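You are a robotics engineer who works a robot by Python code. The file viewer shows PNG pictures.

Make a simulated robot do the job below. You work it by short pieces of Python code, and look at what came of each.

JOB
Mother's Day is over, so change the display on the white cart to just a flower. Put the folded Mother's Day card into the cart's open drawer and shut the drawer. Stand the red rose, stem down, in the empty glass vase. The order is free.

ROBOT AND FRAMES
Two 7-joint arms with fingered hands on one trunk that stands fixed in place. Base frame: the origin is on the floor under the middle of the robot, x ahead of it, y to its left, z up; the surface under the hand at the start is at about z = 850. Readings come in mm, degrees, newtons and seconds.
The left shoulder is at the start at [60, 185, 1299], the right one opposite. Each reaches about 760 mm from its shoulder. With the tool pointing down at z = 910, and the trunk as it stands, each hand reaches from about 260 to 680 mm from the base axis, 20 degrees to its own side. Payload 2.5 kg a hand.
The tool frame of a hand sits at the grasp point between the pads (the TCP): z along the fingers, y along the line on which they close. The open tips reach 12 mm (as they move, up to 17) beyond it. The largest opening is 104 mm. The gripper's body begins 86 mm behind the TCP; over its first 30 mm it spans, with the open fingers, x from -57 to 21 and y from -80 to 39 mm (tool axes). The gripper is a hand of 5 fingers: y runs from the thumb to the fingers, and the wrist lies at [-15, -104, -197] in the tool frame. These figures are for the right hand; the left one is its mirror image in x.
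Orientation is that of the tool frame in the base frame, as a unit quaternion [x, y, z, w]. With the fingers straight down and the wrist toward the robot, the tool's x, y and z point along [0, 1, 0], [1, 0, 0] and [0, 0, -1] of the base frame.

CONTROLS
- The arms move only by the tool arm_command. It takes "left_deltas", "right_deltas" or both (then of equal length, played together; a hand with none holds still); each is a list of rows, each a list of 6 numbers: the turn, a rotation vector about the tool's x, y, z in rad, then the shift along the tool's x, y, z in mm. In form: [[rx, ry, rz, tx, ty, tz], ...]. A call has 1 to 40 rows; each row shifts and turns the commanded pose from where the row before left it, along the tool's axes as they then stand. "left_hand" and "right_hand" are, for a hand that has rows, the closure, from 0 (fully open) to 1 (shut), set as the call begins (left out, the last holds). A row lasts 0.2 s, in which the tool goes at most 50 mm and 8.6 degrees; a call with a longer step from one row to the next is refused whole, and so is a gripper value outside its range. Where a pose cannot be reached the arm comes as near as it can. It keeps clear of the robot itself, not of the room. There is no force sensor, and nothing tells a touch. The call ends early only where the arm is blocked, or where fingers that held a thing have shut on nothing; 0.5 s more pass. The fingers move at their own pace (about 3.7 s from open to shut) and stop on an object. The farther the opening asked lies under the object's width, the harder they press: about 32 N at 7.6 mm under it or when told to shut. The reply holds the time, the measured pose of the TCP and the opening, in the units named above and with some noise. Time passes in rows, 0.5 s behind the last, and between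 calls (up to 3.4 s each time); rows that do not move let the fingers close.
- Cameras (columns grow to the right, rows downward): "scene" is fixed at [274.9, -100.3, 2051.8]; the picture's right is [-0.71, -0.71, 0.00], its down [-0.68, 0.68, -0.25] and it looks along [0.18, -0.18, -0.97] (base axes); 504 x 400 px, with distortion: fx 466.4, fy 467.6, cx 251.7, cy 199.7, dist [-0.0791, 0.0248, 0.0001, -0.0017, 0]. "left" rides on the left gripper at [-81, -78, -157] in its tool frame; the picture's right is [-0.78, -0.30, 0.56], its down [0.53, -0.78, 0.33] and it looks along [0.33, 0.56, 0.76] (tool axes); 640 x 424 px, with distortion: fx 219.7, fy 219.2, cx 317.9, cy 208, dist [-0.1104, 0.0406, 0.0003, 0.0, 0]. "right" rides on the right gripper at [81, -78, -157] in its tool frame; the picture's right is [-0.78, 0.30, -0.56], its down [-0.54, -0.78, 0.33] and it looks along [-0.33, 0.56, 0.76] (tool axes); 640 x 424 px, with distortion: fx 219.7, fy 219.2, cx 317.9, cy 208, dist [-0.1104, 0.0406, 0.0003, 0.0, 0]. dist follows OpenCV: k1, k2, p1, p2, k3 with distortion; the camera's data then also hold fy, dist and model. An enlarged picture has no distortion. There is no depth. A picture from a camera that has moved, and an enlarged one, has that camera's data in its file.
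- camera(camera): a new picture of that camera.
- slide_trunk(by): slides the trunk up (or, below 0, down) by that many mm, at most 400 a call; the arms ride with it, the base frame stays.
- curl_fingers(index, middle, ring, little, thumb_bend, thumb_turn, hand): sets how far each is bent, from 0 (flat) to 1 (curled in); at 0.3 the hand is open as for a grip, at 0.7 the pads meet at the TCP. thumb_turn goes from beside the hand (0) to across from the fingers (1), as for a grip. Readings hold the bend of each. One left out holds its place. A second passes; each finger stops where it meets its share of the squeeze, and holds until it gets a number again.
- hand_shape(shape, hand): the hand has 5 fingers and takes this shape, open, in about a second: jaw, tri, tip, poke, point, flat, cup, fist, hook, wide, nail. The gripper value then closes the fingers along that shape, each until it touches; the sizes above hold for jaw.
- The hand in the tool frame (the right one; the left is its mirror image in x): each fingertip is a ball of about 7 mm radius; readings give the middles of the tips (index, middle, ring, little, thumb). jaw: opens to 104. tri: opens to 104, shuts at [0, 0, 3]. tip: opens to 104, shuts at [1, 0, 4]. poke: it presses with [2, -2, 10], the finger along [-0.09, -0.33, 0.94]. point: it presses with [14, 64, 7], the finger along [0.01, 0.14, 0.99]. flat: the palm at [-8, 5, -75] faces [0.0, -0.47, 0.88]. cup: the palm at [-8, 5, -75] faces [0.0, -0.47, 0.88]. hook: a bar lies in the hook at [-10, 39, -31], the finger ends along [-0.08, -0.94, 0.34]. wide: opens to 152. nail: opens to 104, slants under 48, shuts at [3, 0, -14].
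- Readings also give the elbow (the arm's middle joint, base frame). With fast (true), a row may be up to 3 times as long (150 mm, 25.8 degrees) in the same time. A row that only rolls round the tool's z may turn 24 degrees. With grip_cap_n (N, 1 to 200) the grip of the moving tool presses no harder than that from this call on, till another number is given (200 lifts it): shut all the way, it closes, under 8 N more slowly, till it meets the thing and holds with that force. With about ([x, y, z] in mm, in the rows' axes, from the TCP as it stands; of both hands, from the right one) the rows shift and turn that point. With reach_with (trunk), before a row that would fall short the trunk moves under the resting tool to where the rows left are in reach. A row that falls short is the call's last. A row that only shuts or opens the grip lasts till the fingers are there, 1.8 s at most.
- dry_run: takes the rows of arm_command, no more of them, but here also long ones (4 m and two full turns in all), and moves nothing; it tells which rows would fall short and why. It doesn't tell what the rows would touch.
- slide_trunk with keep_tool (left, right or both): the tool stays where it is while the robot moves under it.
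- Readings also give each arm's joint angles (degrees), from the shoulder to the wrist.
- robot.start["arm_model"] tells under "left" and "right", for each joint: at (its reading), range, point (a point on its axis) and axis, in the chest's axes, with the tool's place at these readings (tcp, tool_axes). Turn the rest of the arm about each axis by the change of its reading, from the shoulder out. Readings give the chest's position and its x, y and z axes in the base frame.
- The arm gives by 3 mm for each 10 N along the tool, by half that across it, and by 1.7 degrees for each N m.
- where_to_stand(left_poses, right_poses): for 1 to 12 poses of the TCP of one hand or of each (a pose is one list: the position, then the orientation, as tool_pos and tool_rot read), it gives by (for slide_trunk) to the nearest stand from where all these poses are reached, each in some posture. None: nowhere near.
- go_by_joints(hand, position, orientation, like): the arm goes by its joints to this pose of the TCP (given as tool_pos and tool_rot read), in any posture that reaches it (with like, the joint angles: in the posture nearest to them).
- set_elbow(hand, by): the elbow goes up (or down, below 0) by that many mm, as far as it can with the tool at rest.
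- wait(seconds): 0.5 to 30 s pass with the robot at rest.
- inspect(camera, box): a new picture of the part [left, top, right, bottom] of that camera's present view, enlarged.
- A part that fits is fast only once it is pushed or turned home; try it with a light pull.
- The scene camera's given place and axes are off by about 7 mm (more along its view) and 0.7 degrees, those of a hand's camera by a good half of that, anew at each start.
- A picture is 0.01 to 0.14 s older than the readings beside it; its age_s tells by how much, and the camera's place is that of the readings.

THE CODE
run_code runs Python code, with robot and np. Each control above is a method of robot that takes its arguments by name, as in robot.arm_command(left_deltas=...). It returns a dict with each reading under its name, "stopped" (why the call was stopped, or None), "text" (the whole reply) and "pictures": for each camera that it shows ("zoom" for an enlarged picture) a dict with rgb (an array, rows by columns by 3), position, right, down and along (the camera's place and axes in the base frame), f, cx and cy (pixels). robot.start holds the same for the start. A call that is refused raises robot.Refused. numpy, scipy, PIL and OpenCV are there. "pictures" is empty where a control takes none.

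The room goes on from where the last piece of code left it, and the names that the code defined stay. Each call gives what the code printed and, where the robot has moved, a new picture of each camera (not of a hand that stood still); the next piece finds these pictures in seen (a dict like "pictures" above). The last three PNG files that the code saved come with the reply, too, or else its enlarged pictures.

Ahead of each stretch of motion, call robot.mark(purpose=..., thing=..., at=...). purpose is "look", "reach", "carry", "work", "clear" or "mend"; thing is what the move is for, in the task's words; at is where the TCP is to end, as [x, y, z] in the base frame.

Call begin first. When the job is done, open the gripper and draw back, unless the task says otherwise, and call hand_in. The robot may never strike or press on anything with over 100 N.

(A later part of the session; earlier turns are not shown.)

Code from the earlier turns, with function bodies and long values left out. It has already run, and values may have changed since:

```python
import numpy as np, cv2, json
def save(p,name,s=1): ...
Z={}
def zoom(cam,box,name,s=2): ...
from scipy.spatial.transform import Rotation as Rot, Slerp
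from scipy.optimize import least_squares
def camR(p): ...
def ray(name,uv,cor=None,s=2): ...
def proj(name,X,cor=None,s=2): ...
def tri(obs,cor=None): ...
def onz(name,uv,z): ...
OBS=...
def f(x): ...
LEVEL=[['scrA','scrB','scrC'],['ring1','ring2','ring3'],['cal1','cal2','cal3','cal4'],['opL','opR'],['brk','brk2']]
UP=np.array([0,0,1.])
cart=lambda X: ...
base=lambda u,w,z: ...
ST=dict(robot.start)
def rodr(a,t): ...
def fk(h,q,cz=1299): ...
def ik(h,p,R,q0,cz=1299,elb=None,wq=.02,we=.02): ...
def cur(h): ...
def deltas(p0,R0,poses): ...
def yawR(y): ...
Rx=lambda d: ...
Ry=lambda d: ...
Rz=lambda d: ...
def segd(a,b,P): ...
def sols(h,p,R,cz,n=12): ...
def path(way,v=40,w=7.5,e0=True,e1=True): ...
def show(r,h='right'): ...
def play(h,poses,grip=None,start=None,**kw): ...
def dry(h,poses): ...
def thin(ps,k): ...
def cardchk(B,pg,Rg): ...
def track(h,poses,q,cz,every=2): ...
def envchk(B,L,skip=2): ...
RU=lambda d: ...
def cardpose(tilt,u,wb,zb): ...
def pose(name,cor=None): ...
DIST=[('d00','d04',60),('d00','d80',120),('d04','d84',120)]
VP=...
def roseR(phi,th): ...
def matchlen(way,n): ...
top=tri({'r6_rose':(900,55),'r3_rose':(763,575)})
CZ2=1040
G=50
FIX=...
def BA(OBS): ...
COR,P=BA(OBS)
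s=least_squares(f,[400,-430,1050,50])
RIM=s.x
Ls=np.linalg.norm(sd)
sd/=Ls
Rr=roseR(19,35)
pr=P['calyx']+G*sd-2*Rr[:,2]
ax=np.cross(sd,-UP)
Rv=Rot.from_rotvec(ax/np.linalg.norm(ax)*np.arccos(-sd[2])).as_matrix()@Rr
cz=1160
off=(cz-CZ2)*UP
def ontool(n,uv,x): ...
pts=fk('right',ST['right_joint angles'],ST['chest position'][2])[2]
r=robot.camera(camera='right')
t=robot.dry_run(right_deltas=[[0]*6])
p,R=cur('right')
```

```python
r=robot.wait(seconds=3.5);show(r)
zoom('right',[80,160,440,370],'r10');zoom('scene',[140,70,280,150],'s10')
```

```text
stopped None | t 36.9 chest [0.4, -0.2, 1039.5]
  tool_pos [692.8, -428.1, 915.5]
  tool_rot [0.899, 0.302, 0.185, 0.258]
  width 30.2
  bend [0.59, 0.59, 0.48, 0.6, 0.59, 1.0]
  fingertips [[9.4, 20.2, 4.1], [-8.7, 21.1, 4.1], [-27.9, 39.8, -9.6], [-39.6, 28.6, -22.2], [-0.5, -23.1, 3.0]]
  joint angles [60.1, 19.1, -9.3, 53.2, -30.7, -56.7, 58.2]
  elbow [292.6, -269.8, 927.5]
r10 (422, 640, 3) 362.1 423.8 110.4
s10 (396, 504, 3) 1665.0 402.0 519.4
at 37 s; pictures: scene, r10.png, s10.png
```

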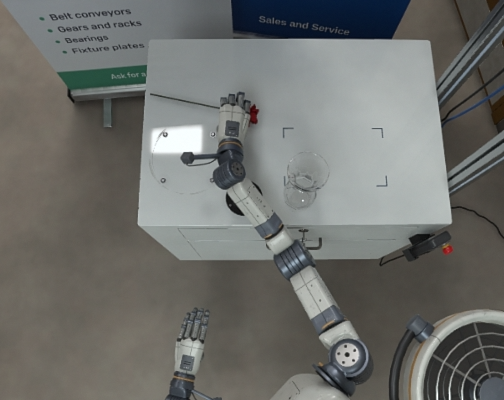

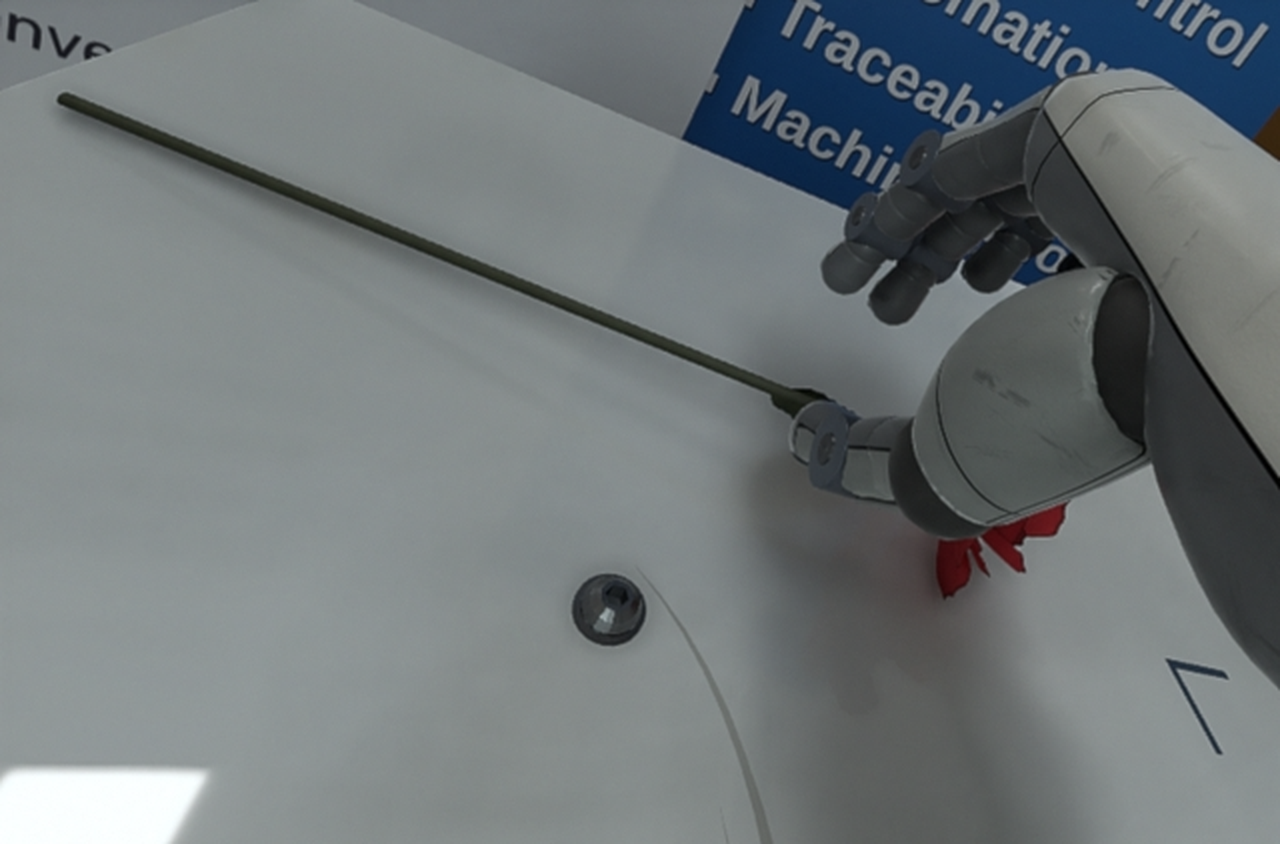

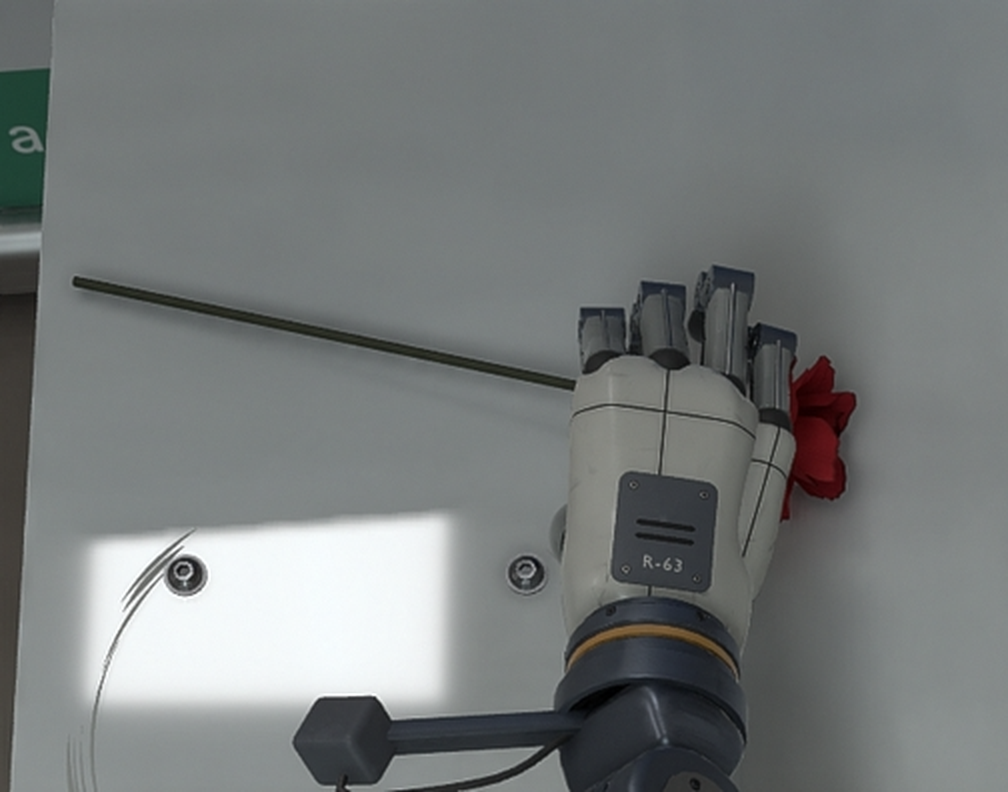

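```python
OBS['stemend']['r10']=(62,98);OBS['scrB']['r10']=(617,594);OBS['brk']['r10']=(1166,659)
print([proj('r10',P[k])-OBS[k]['r10'] for k in ('stemend','scrB','brk')])
COR,P=BA(OBS);print(COR['_r10'][3:],COR['r'][3:])
sd=P['stemend']-P['calyx'];Ls=np.linalg.norm(sd);sd/=Ls
def linedist(n,uv):
    o,d=ray(n,uv);nn=np.cross(d,sd);nn/=np.linalg.norm(nn);return (o-P['calyx'])@nn,nn
print(linedist('r10',(770,386)),linedist('s10',(572,385)),linedist('r8_b',(470,215)))
G=53;Rr=roseR(19,35);pr=P['calyx']+G*sd-1.5*Rr[:,2]+1.0*Rr[:,1];print(pr)
p,R=cur('right');p=np.array([692.7,-427.7,916.1])
robot.mark(purpose='reach',thing='red rose',at=pr.round(1).tolist())
r=play('right',path([(p,R),(pr,Rr)],v=8),start=(p,R))
zoom('right',[260,165,425,335],'r11_f');zoom('scene',[140,70,280,150],'s11')
```

```text
[array([-0.1, -3.3]), array([-0.9, -1.3]), array([-1.7, -2. ])]
[-0.1 -0.1  0. ] [-3.3  1.7  0.2]
(np.float64(0.14824913824817634), array([ 0.3, -0.5,  0.8])) (np.float64(0.39916811765099797), array([ 0.5, -0.8,  0.4])) (np.float64(-0.08079335842560323), array([ 0.4, -0.7,  0.6]))
[ 717.9 -441.5  878.2]
stopped None | t 39.2 chest [0.4, -0.2, 1039.5]
  tool_pos [718.1, -442.5, 877.8]
  tool_rot [0.899, 0.302, 0.185, 0.258]
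  width 30.2
  bend [0.59, 0.59, 0.37, 0.5, 0.59, 1.0]
  fingertips [[9.4, 20.2, 4.1], [-8.7, 21.1, 4.1], [-27.9, 51.3, -5.2], [-42.1, 37.2, -19.4], [-0.5, -23.1, 3.0]]
  joint angles [68.3, 17.4, -12.4, 28.7, -38.8, -43.4, 71.0]
  elbow [310.0, -260.3, 960.9]
["right joints allow a turn about the tool's z of: [0.0, -50.0]"]
r11_f (422, 640, 3) 518.6 257.6 104.8
s11 (396, 504, 3) 1665.0 402.0 519.4
at 39 s; pictures: scene, right, r11_f.png, s11.png
```

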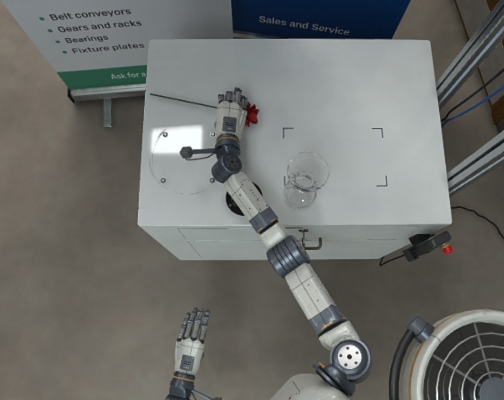

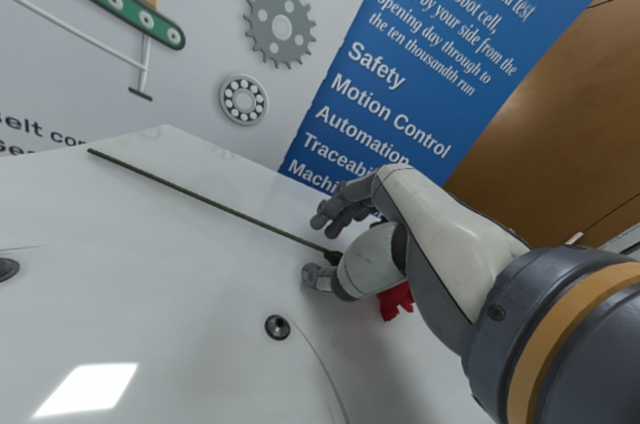

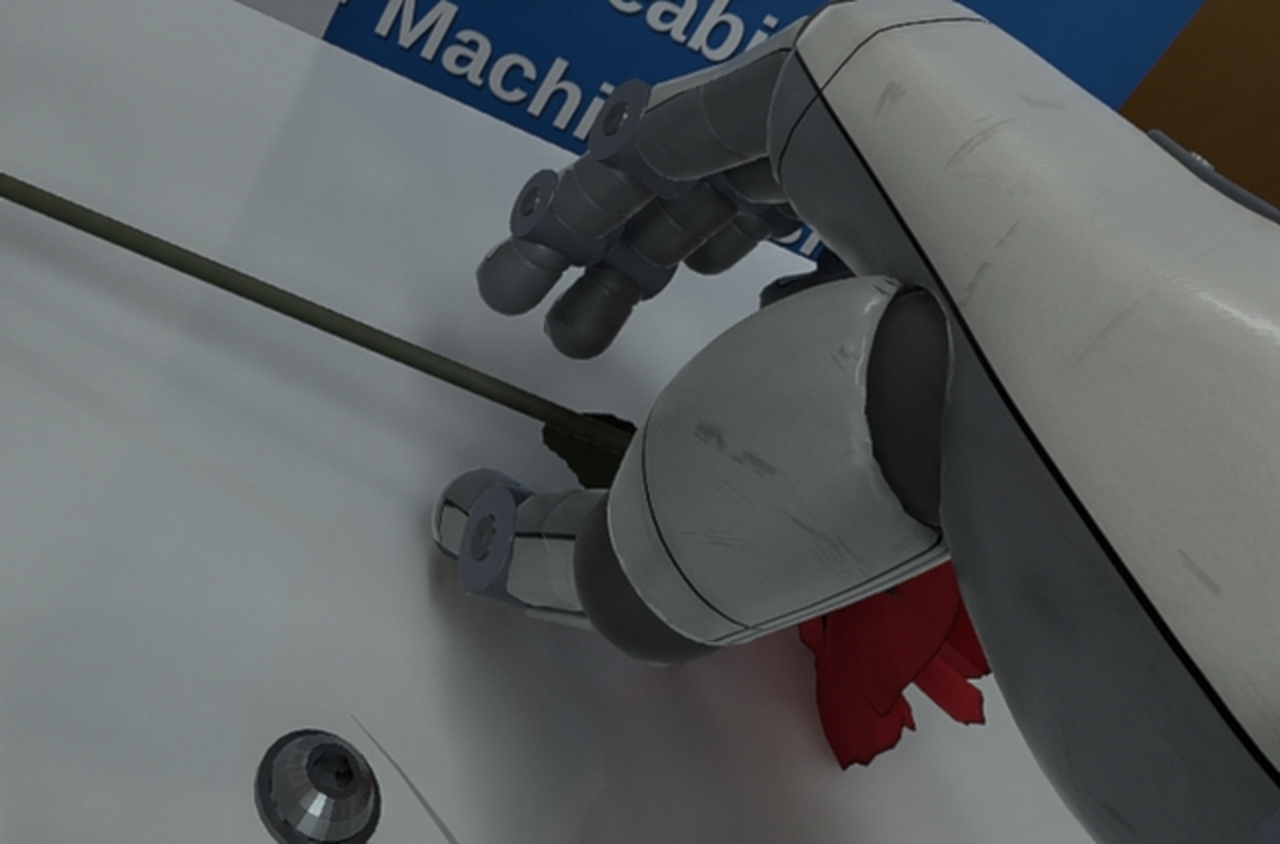

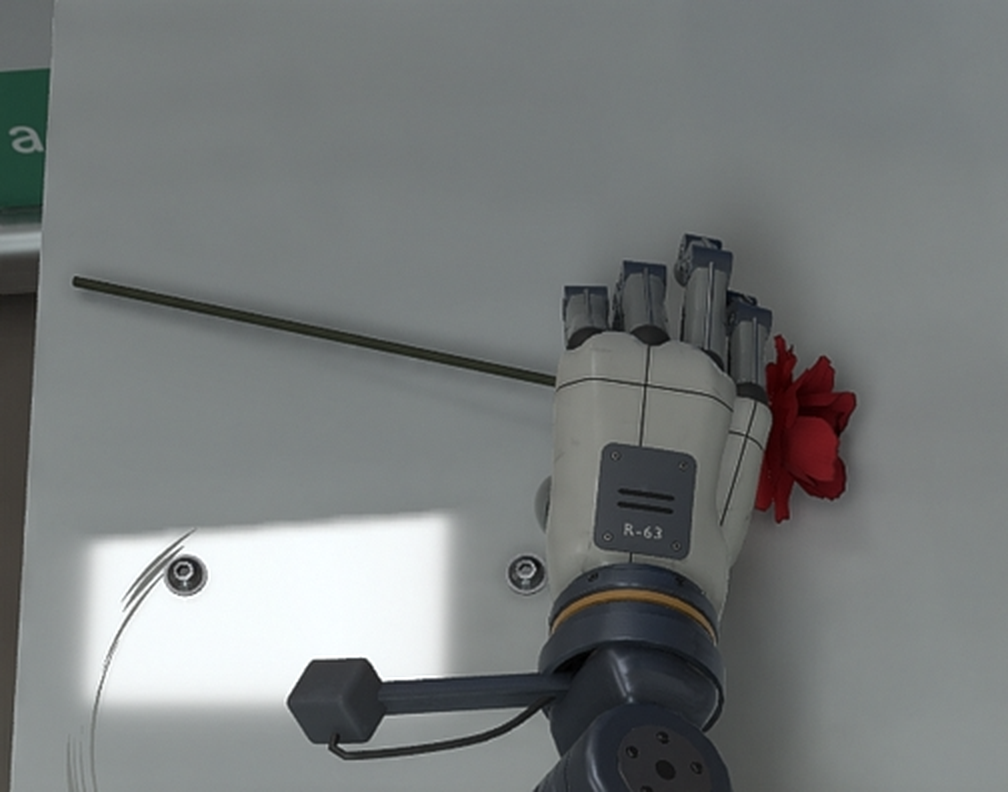

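```python
p,R=cur('right');print((P['calyx']+G*sd-p)@R,linedist('r11_f',(500,392)))
r=robot.curl_fingers(index=0.74,middle=0.74,thumb_bend=0.73,hand='right');show(r)
zoom('right',[260,165,425,335],'r12_f')
```

```text
[ 0.6 -1.6  0.7] (np.float64(-1.0575110868317699), array([ 0.3, -0.4,  0.9]))
stopped None | t 40.5 chest [0.4, -0.2, 1039.5]
  tool_pos [717.9, -442.6, 877.9]
  tool_rot [0.899, 0.302, 0.185, 0.258]
  width 0.0
  bend [0.71, 0.7, 0.34, 0.49, 0.72, 1.0]
  fingertips [[5.6, 8.2, 0.0], [-10.7, 9.7, 1.0], [-27.9, 56.3, -4.3], [-41.2, 38.7, -19.4], [1.9, -3.1, 0.6]]
  joint angles [68.2, 17.4, -12.4, 28.8, -38.7, -43.4, 70.9]
  elbow [308.9, -262.3, 961.3]
r12_f (422, 640, 3) 518.6 257.6 104.8
at 40 s; pictures: scene, right, r12_f.png
```

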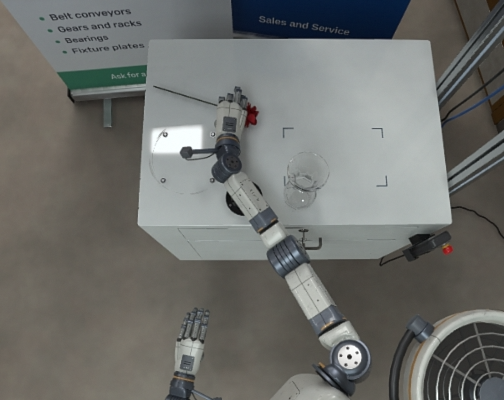

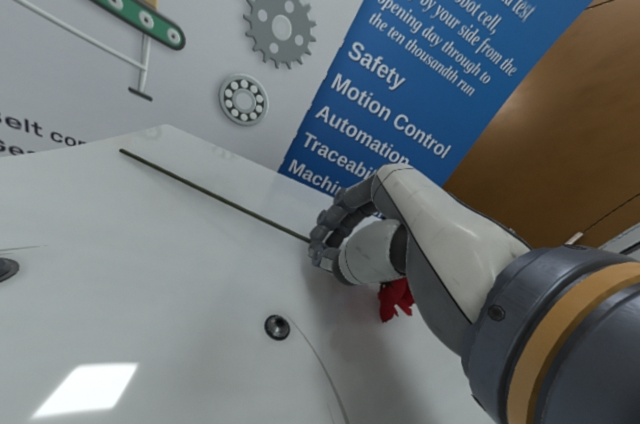

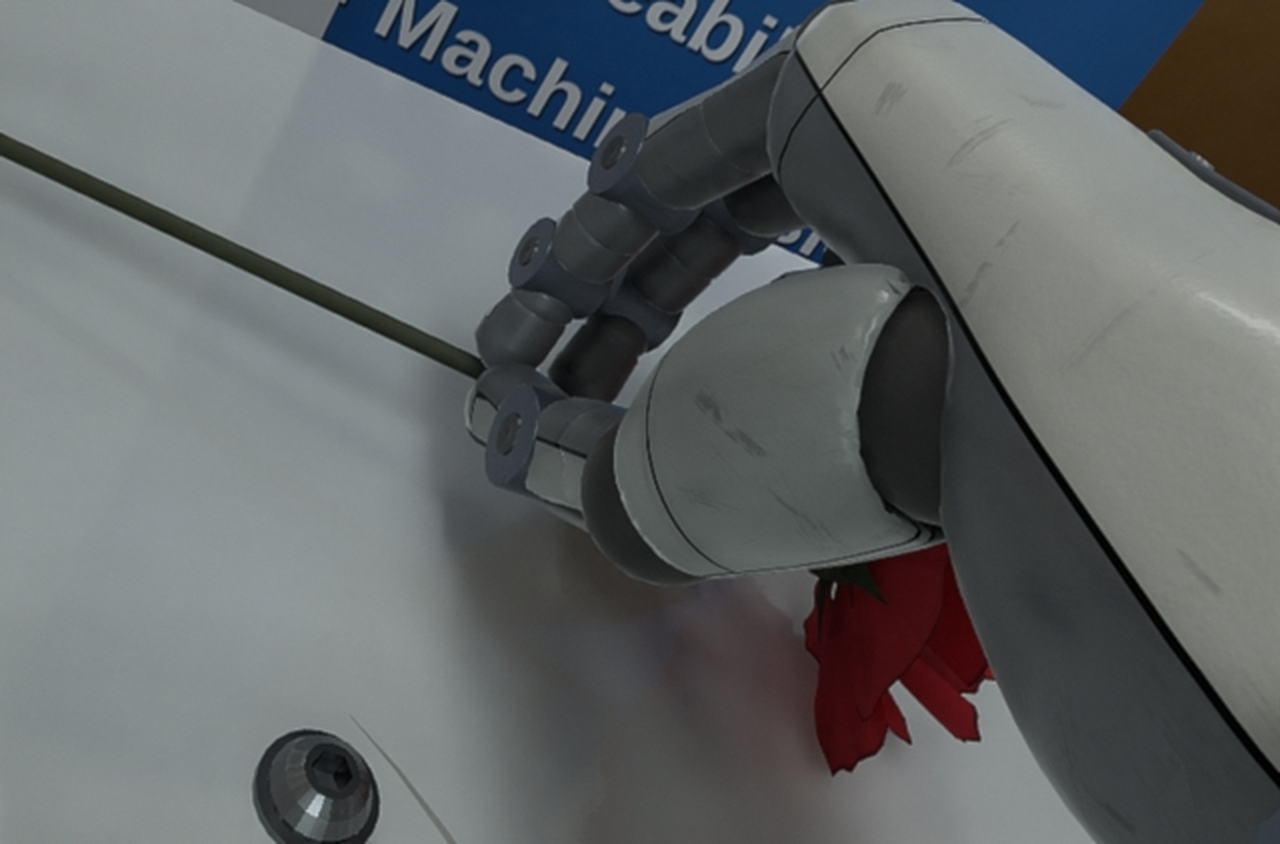

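```python
zoom('right',[100,130,440,340],'r12');zoom('scene',[140,70,280,150],'s12');zoom('right',[290,215,370,285],'r12_z')
```

```text
r12 (422, 640, 3) 384.7 412.5 160.4
s12 (396, 504, 3) 1665.0 402.0 519.4
r12_z (422, 640, 3) 1296.3 246.6 -41.5
at 40 s; pictures: r12.png, s12.png, r12_z.png
```

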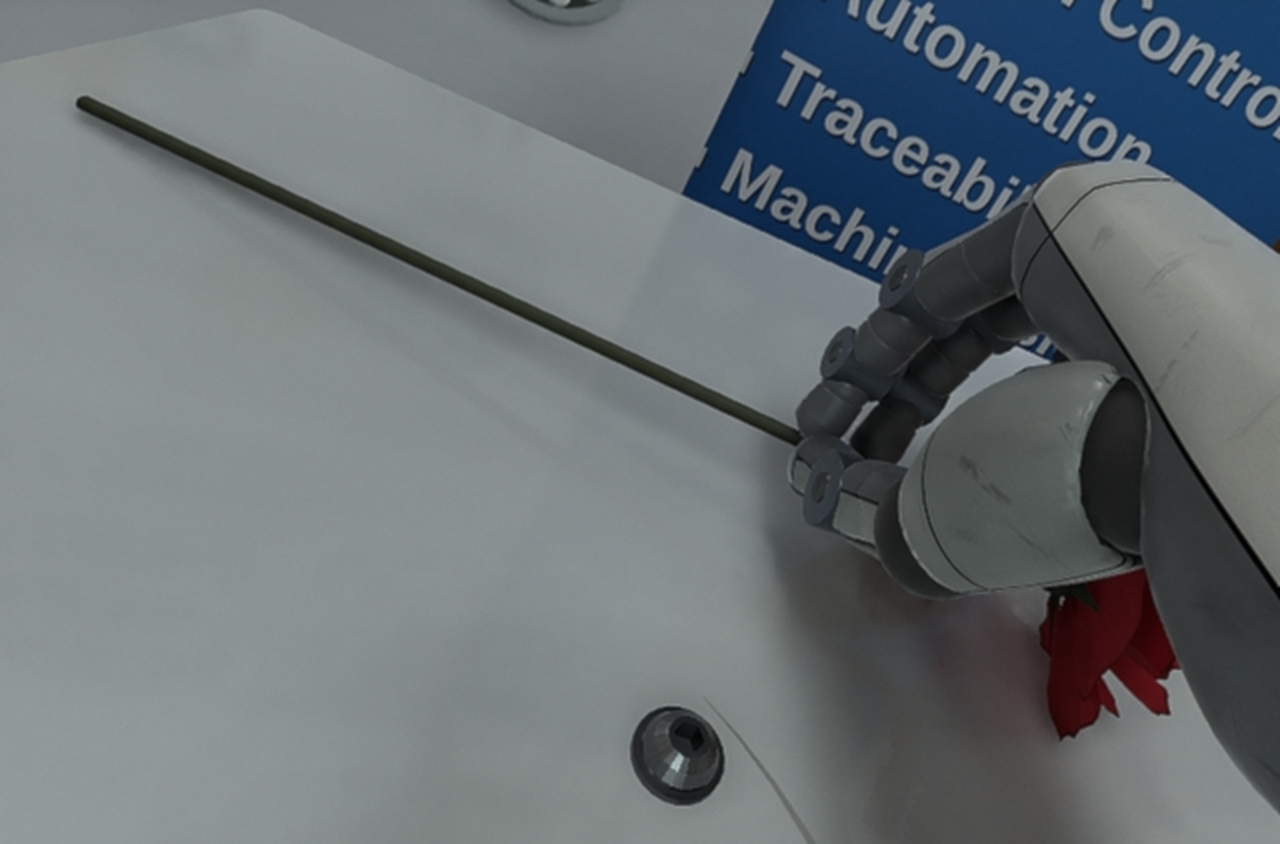

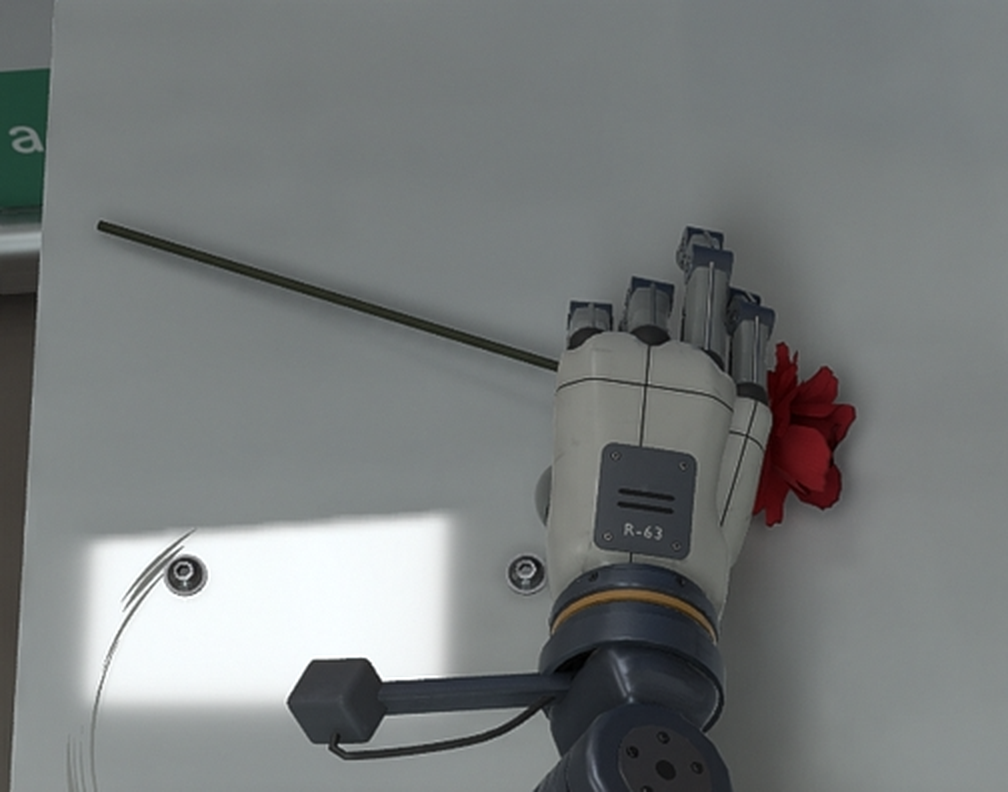

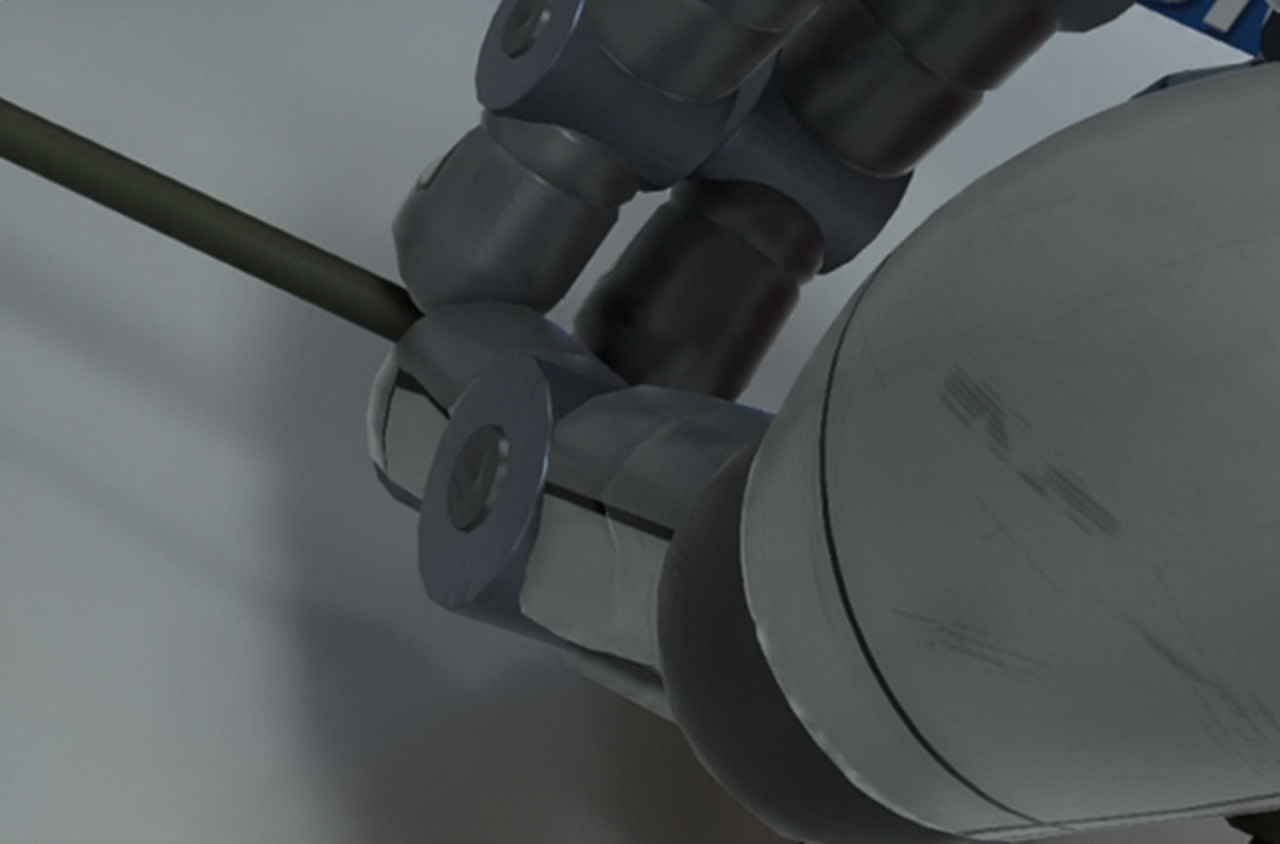

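```python
def line3(a,b):
    ns=[];cs=[]
    for n,u1,u2 in (a,b):
        o,d1=ray(n,u1);_,d2=ray(n,u2);nn=np.cross(d1,d2);nn/=np.linalg.norm(nn);ns.append(nn);cs.append(nn@o)
    d=np.cross(*ns);print('plane angle',np.degrees(np.arcsin(np.linalg.norm(d))).round(1));d/=np.linalg.norm(d)
    E,res=tri({a[0]:a[1],b[0]:b[1]});X=np.linalg.solve(np.array(ns+[d]),cs+[d@E])
    return X,d,res
p,R=cur('right')
E_,d_,res=line3(('r12',(80,102),(790,435)),('s12',(99,225),(553,365)))
if d_@(E_-p)<0:d_=-d_
print(E_,d_.round(3).tolist(),res)
e=(E_-p)@R;d=d_@R
for x in (-48,-10,0,6): print(e+d*(x-e[0])/d[0])
for t in np.array(ST['right_fingertips'])[[0,1,4]]: v=t-e;print(np.linalg.norm(v-(v@d)*d).round(1),-(v-(v@d)*d))
print('on table:',onz('s12',(99,225),856.4),(onz('s12',(553,365),873.5)-p)@R, proj('r12',P['scrB']))
```

```text
plane angle 37.8
[ 920.2 -358.7  852.1] [0.911, 0.4, -0.102] [0.4 0.4]
[-48.   -1.9 -14.4]
[-10.    1.2   1.6]
[0.  2.  5.8]
[6.  2.5 8.3]
9.6 [-2.5 -5.9  7.1]
8.5 [ 0.5 -8.5  0.5]
7.5 [-2.5  5.1  4.9]
on table: [ 917.9 -357.8  856.4] [19.4  3.8 12.5] [687.9 731.4]
at 40 s; pictures: none, as the robot has not moved
```

```python
robot.mark(purpose='mend',thing='red rose',at=(p+6*R[:,2]).round(1).tolist())
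r=robot.curl_fingers(index=0.62,middle=0.62,thumb_bend=0.64,hand='right');show(r)
zoom('right',[100,130,440,340],'r13');zoom('scene',[140,70,280,150],'s13');zoom('right',[290,215,370,285],'r13_z')
```

```text
stopped None | t 41.8 chest [0.4, -0.2, 1039.5]
  tool_pos [717.9, -442.6, 877.7]
  tool_rot [0.899, 0.302, 0.185, 0.258]
  width 17.5
  bend [0.63, 0.63, 0.31, 0.49, 0.65, 1.0]
  fingertips [[6.1, 16.1, 4.2], [-10.9, 16.8, 3.0], [-27.9, 58.9, -4.4], [-41.2, 38.7, -19.4], [0.8, -16.4, 2.6]]
  joint angles [68.2, 17.4, -12.4, 28.8, -38.8, -43.4, 71.0]
  elbow [306.0, -260.1, 961.4]
r13 (422, 640, 3) 384.7 412.5 160.4
s13 (396, 504, 3) 1665.0 402.0 519.4
r13_z (422, 640, 3) 1296.3 246.6 -41.5
at 42 s; pictures: scene, right, r13.png, s13.png, r13_z.png
```

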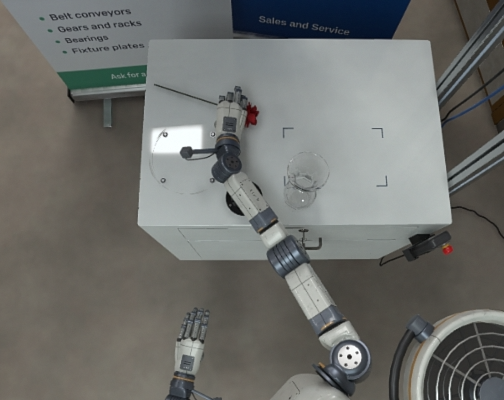

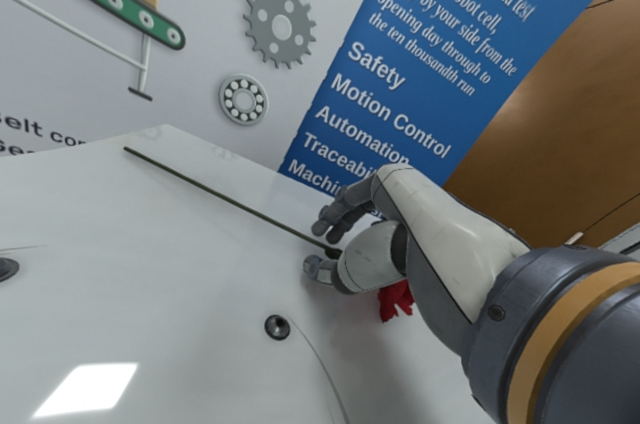

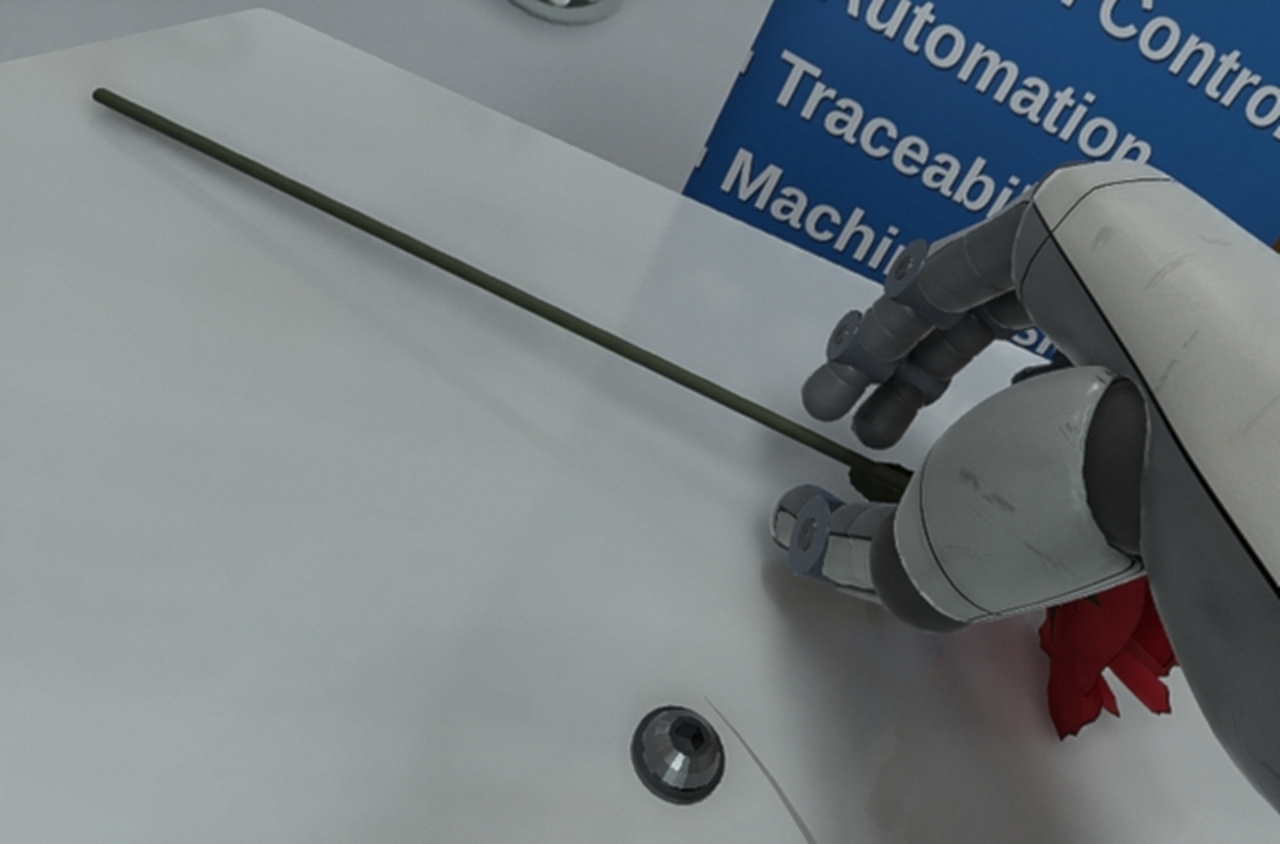

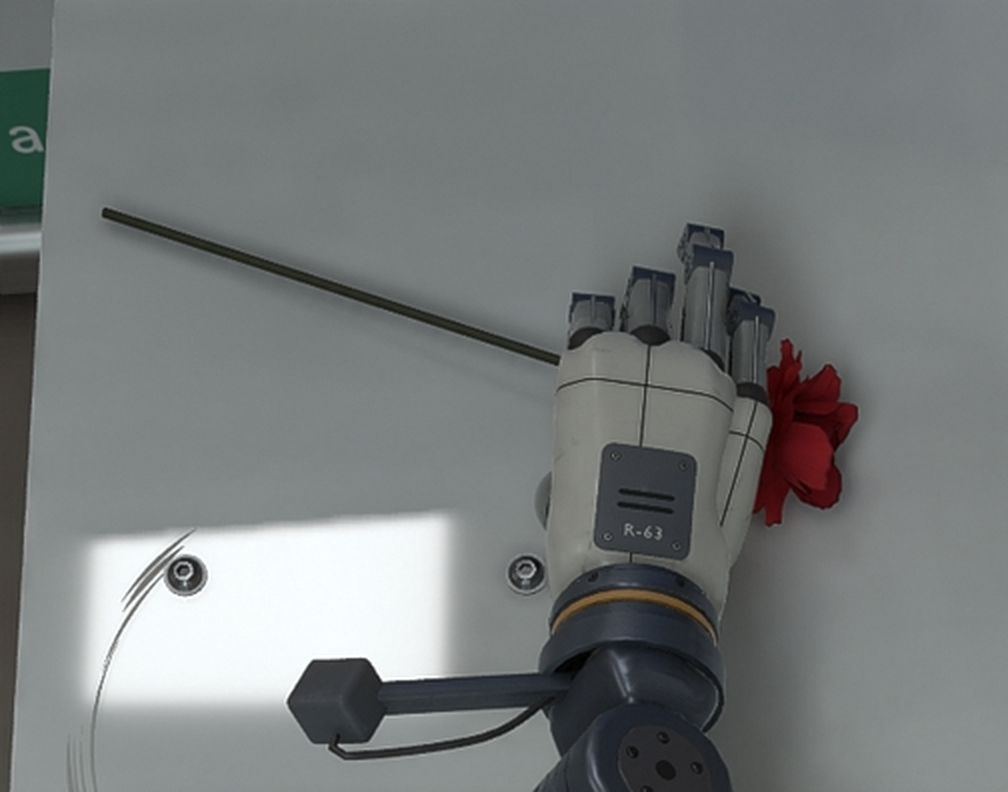

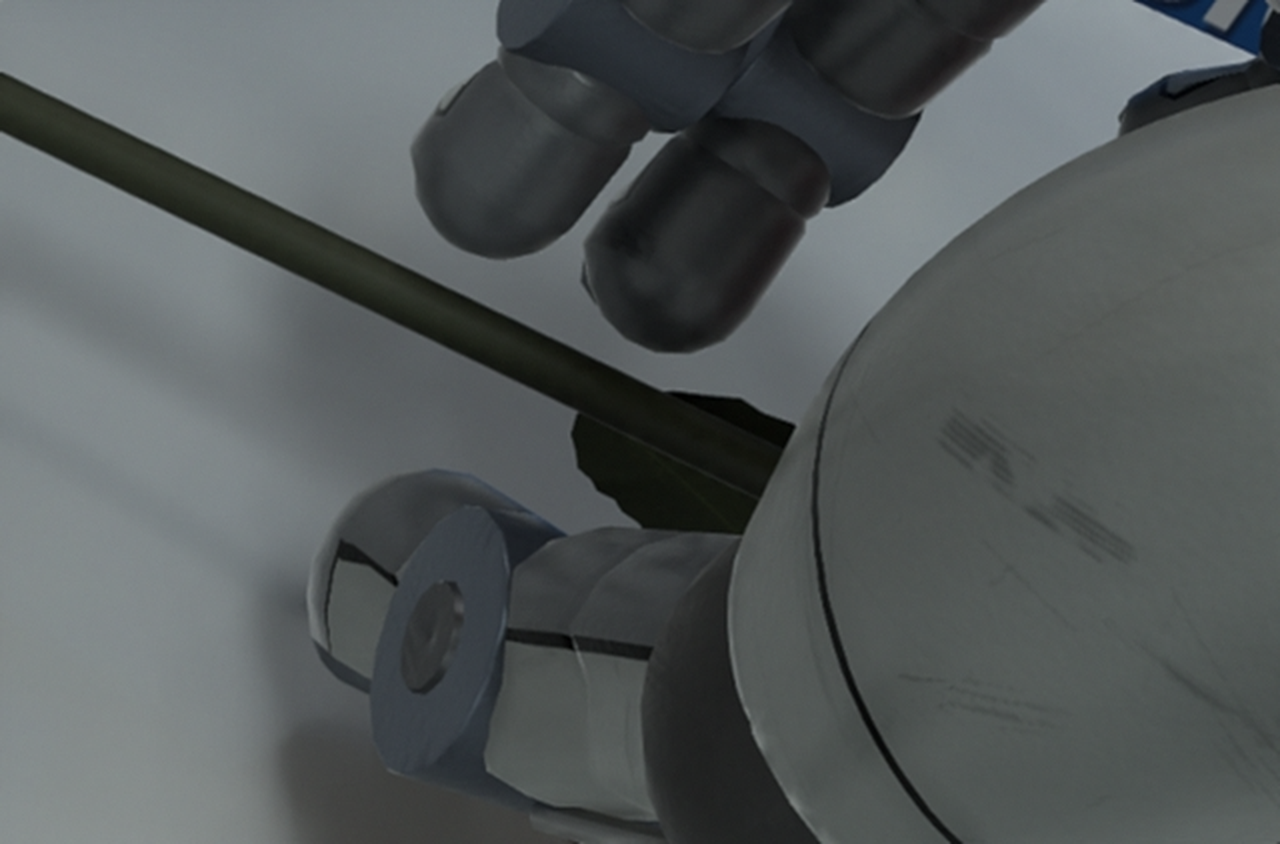

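```python
p,R=cur('right')
E_,d_,res=line3(('r13',(96,94),(840,455)),('s13',(104,212),(555,359)))
if d_@(E_-p)<0:d_=-d_
print(E_,d_.round(3).tolist(),res);e=(E_-p)@R;d=d_@R;print(e-d*e[0]/d[0])
Ea=onz('s13',(104,212),855.5);Eb=onz('s13',(555,359),872.5);print(np.linalg.norm(Ea-Eb),855.5+np.linalg.norm(Ea-Eb)*25.5/270.6)
da=(Ea-Eb)/np.linalg.norm(Ea-Eb);print(Ea,da.round(3).tolist());e=(Ea-p)@R;d=da@R;print(e-d*e[0]/d[0])
for i,uv in ((0,(497,172)),(1,(672,268)),(4,(420,580))): print(proj('r13_z',p+R@ST['right_fingertips'][i])-uv)
sd=(d_+da);sd/=np.linalg.norm(sd);En=(E_+Ea)/2;CX=En-Ls*sd;print(CX,P['calyx'])
for g,phi,th in ((53,19,35),(53,15,35),(53,13,35),(53,13,38),(55,11,37)):
    R_=roseR(phi,th);p_=CX+g*sd+2*R_[:,2]-1.5*R_[:,1];w=p_+R_@[-15,-104,-197]
    print(g,phi,th,np.linalg.norm(w-[60,-185,1039.5]).round(),(p_-p)@R,np.degrees(Rot.from_matrix(R.T@R_).as_rotvec()),'thumb z',(p_+R_@ST['right_fingertips'][4])[2].round(1))
print(np.linalg.norm(p+R@[-15,-104,-197]-[60,-185,1039.5]))
```

```text
plane angle 38.2
[ 922.5 -363.7  853.1] [0.917, 0.389, -0.095] [0.3 0.3]
[0.  3.9 7.9]
195.70014006694382 873.9418092080823
[ 921.1 -363.2  855.5] [0.916, 0.392, -0.087]
[0.  4.  7.2]
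[  3.8 -14.8]
[  5.9 -14.1]
[ 16.5 -11. ]
[ 673.6 -469.1  878.9] [ 672.3 -467.4  881.4]
53 19 35 542.0 [-1.1  2.3  9.1] [-0.9 -3.5  5.2] thumb z 860.3
53 15 35 550.0 [-1.3  2.3  9.1] [-0.7 -7.5  5.3] thumb z 860.2
53 13 35 555.0 [-1.3  2.3  9.1] [-0.6 -9.5  5.3] thumb z 860.2
53 13 38 553.0 [-1.4  2.4  9.1] [-3.4 -9.7  4.4] thumb z 859.5
55 11 37 560.0 [0.4 2.6 9.9] [ -2.4 -11.6   4.7] thumb z 859.5
523.887866768388
at 42 s; pictures: none, as the robot has not moved
```

```python
q=np.array(ST['right_joint angles']);pf,Rf,pts=fk('right',q,1039.5);print(pf-p,np.linalg.norm(pts[5]-pts[1]))
opts={}
for g,phi,th,yw in ((52,22.5,35,5),(52,21,38,7),(52,20,38,8),(52,20,38,10),(52,18,39,10)):
    R_=roseR(0,th)@Rz(-yw)@Ry(phi);p_=CX+g*sd+1*R_[:,2]-1*R_[:,1];opts[g,phi,th,yw]=(p_,R_)
    qq,e,pts=ik('right',p_+pf-p,R_,q,1039.5)
    print(g,phi,th,yw,qq,round(e,1),(p_-p)@R,np.degrees(Rot.from_matrix(R.T@R_).as_rotvec()),'thumb z',(p_+R_@ST['right_fingertips'][4])[2].round(1),'vase',segd(pts[3],pts[5],VP).round(),'petal',(top[0]+[1,0,0]-p_)@R_)
    print('   ',robot.dry_run(right_deltas=deltas(p,R,[(p_,R_)]))['text'].split('\n')[0][:150])
```

```text
[0.1 0.6 0.4] 523.3072136207968
52 22.5 35 5 [ 73.6  16.7 -13.9  17.9 -41.2 -39.3  75.6] 0.0 [-2.1  2.7  7.7] [0.9 0.  0.6] thumb z 861.6 vase 97.0 petal [-50.1  16.  -59.6]
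    every row is in reach
52 21 38 7 [ 72.1  16.9 -15.4  19.6 -42.9 -39.3  75. ] 0.0 [-2.1  2.7  7.7] [-1.1 -1.8 -2.4] thumb z 861.0 vase 96.0 petal [-52.6  15.4 -57.4]
    every row is in reach
52 20 38 8 [ 73.7  16.4 -16.   16.8 -43.4 -38.7  74.7] 0.0 [-2.2  2.7  7.7] [-0.8 -2.8 -3.3] thumb z 861.0 vase 99.0 petal [-53.8  14.1 -56.6]
    every row is in reach
52 20 38 10 [ 72.5  17.1 -14.7  19.5 -40.8 -38.5  69.6] 0.0 [-2.2  2.7  7.7] [-0.1 -2.8 -5.2] thumb z 861.1 vase 95.0 petal [-54.2  11.7 -56.7]
    every row is in reach
52 18 39 10 [ 77.1  15.3 -18.5  10.1 -45.8 -37.   76.4] 0.3 [-2.2  2.8  7.7] [-1.1 -5.  -5.5] thumb z 860.9 vase 107.0 petal [-56.4  12.3 -54.4]
    every row is in reach
at 42 s; pictures: scene
```

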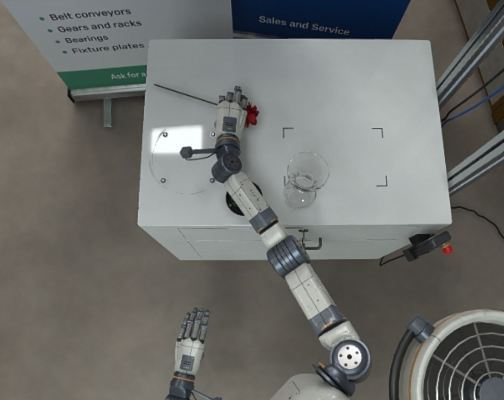

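```python
pr,Rr=opts[52,21,38,7];pr=pr+1.5*sd
robot.mark(purpose='mend',thing='red rose',at=pr.round(1).tolist())
r=play('right',path([(p,R),(pr,Rr)],v=8,w=3))
zoom('right',[100,130,440,340],'r14');zoom('scene',[140,70,280,150],'s14');zoom('right',[290,215,370,285],'r14_z')
p,R=cur('right');e=(En-p)@R;d=sd@R;print(e-d*e[0]/d[0],d.round(2).tolist())
```

```text
stopped None | t 42.9 chest [0.4, -0.2, 1039.5]
  tool_pos [722.9, -447.0, 871.9]
  tool_rot [0.893, 0.315, 0.169, 0.273]
  width 18.6
  bend [0.62, 0.63, 0.3, 0.49, 0.65, 1.0]
  fingertips [[6.8, 17.7, 4.1], [-10.9, 16.8, 3.0], [-28.4, 61.6, -4.4], [-41.2, 38.7, -19.4], [0.8, -16.4, 2.6]]
  joint angles [72.9, 16.6, -15.6, 18.0, -43.4, -38.6, 75.9]
  elbow [312.8, -258.0, 978.9]
["right joints allow a turn about the tool's z of: [0.0, -40.0]"]
r14 (422, 640, 3) 384.7 412.5 160.4
s14 (396, 504, 3) 1665.0 402.0 519.4
r14_z (422, 640, 3) 1296.3 246.6 -41.5
[ 0.   2.  -1.1] [0.93, 0.12, 0.36]
at 43 s; pictures: scene, right, r14.png, s14.png, r14_z.png
```

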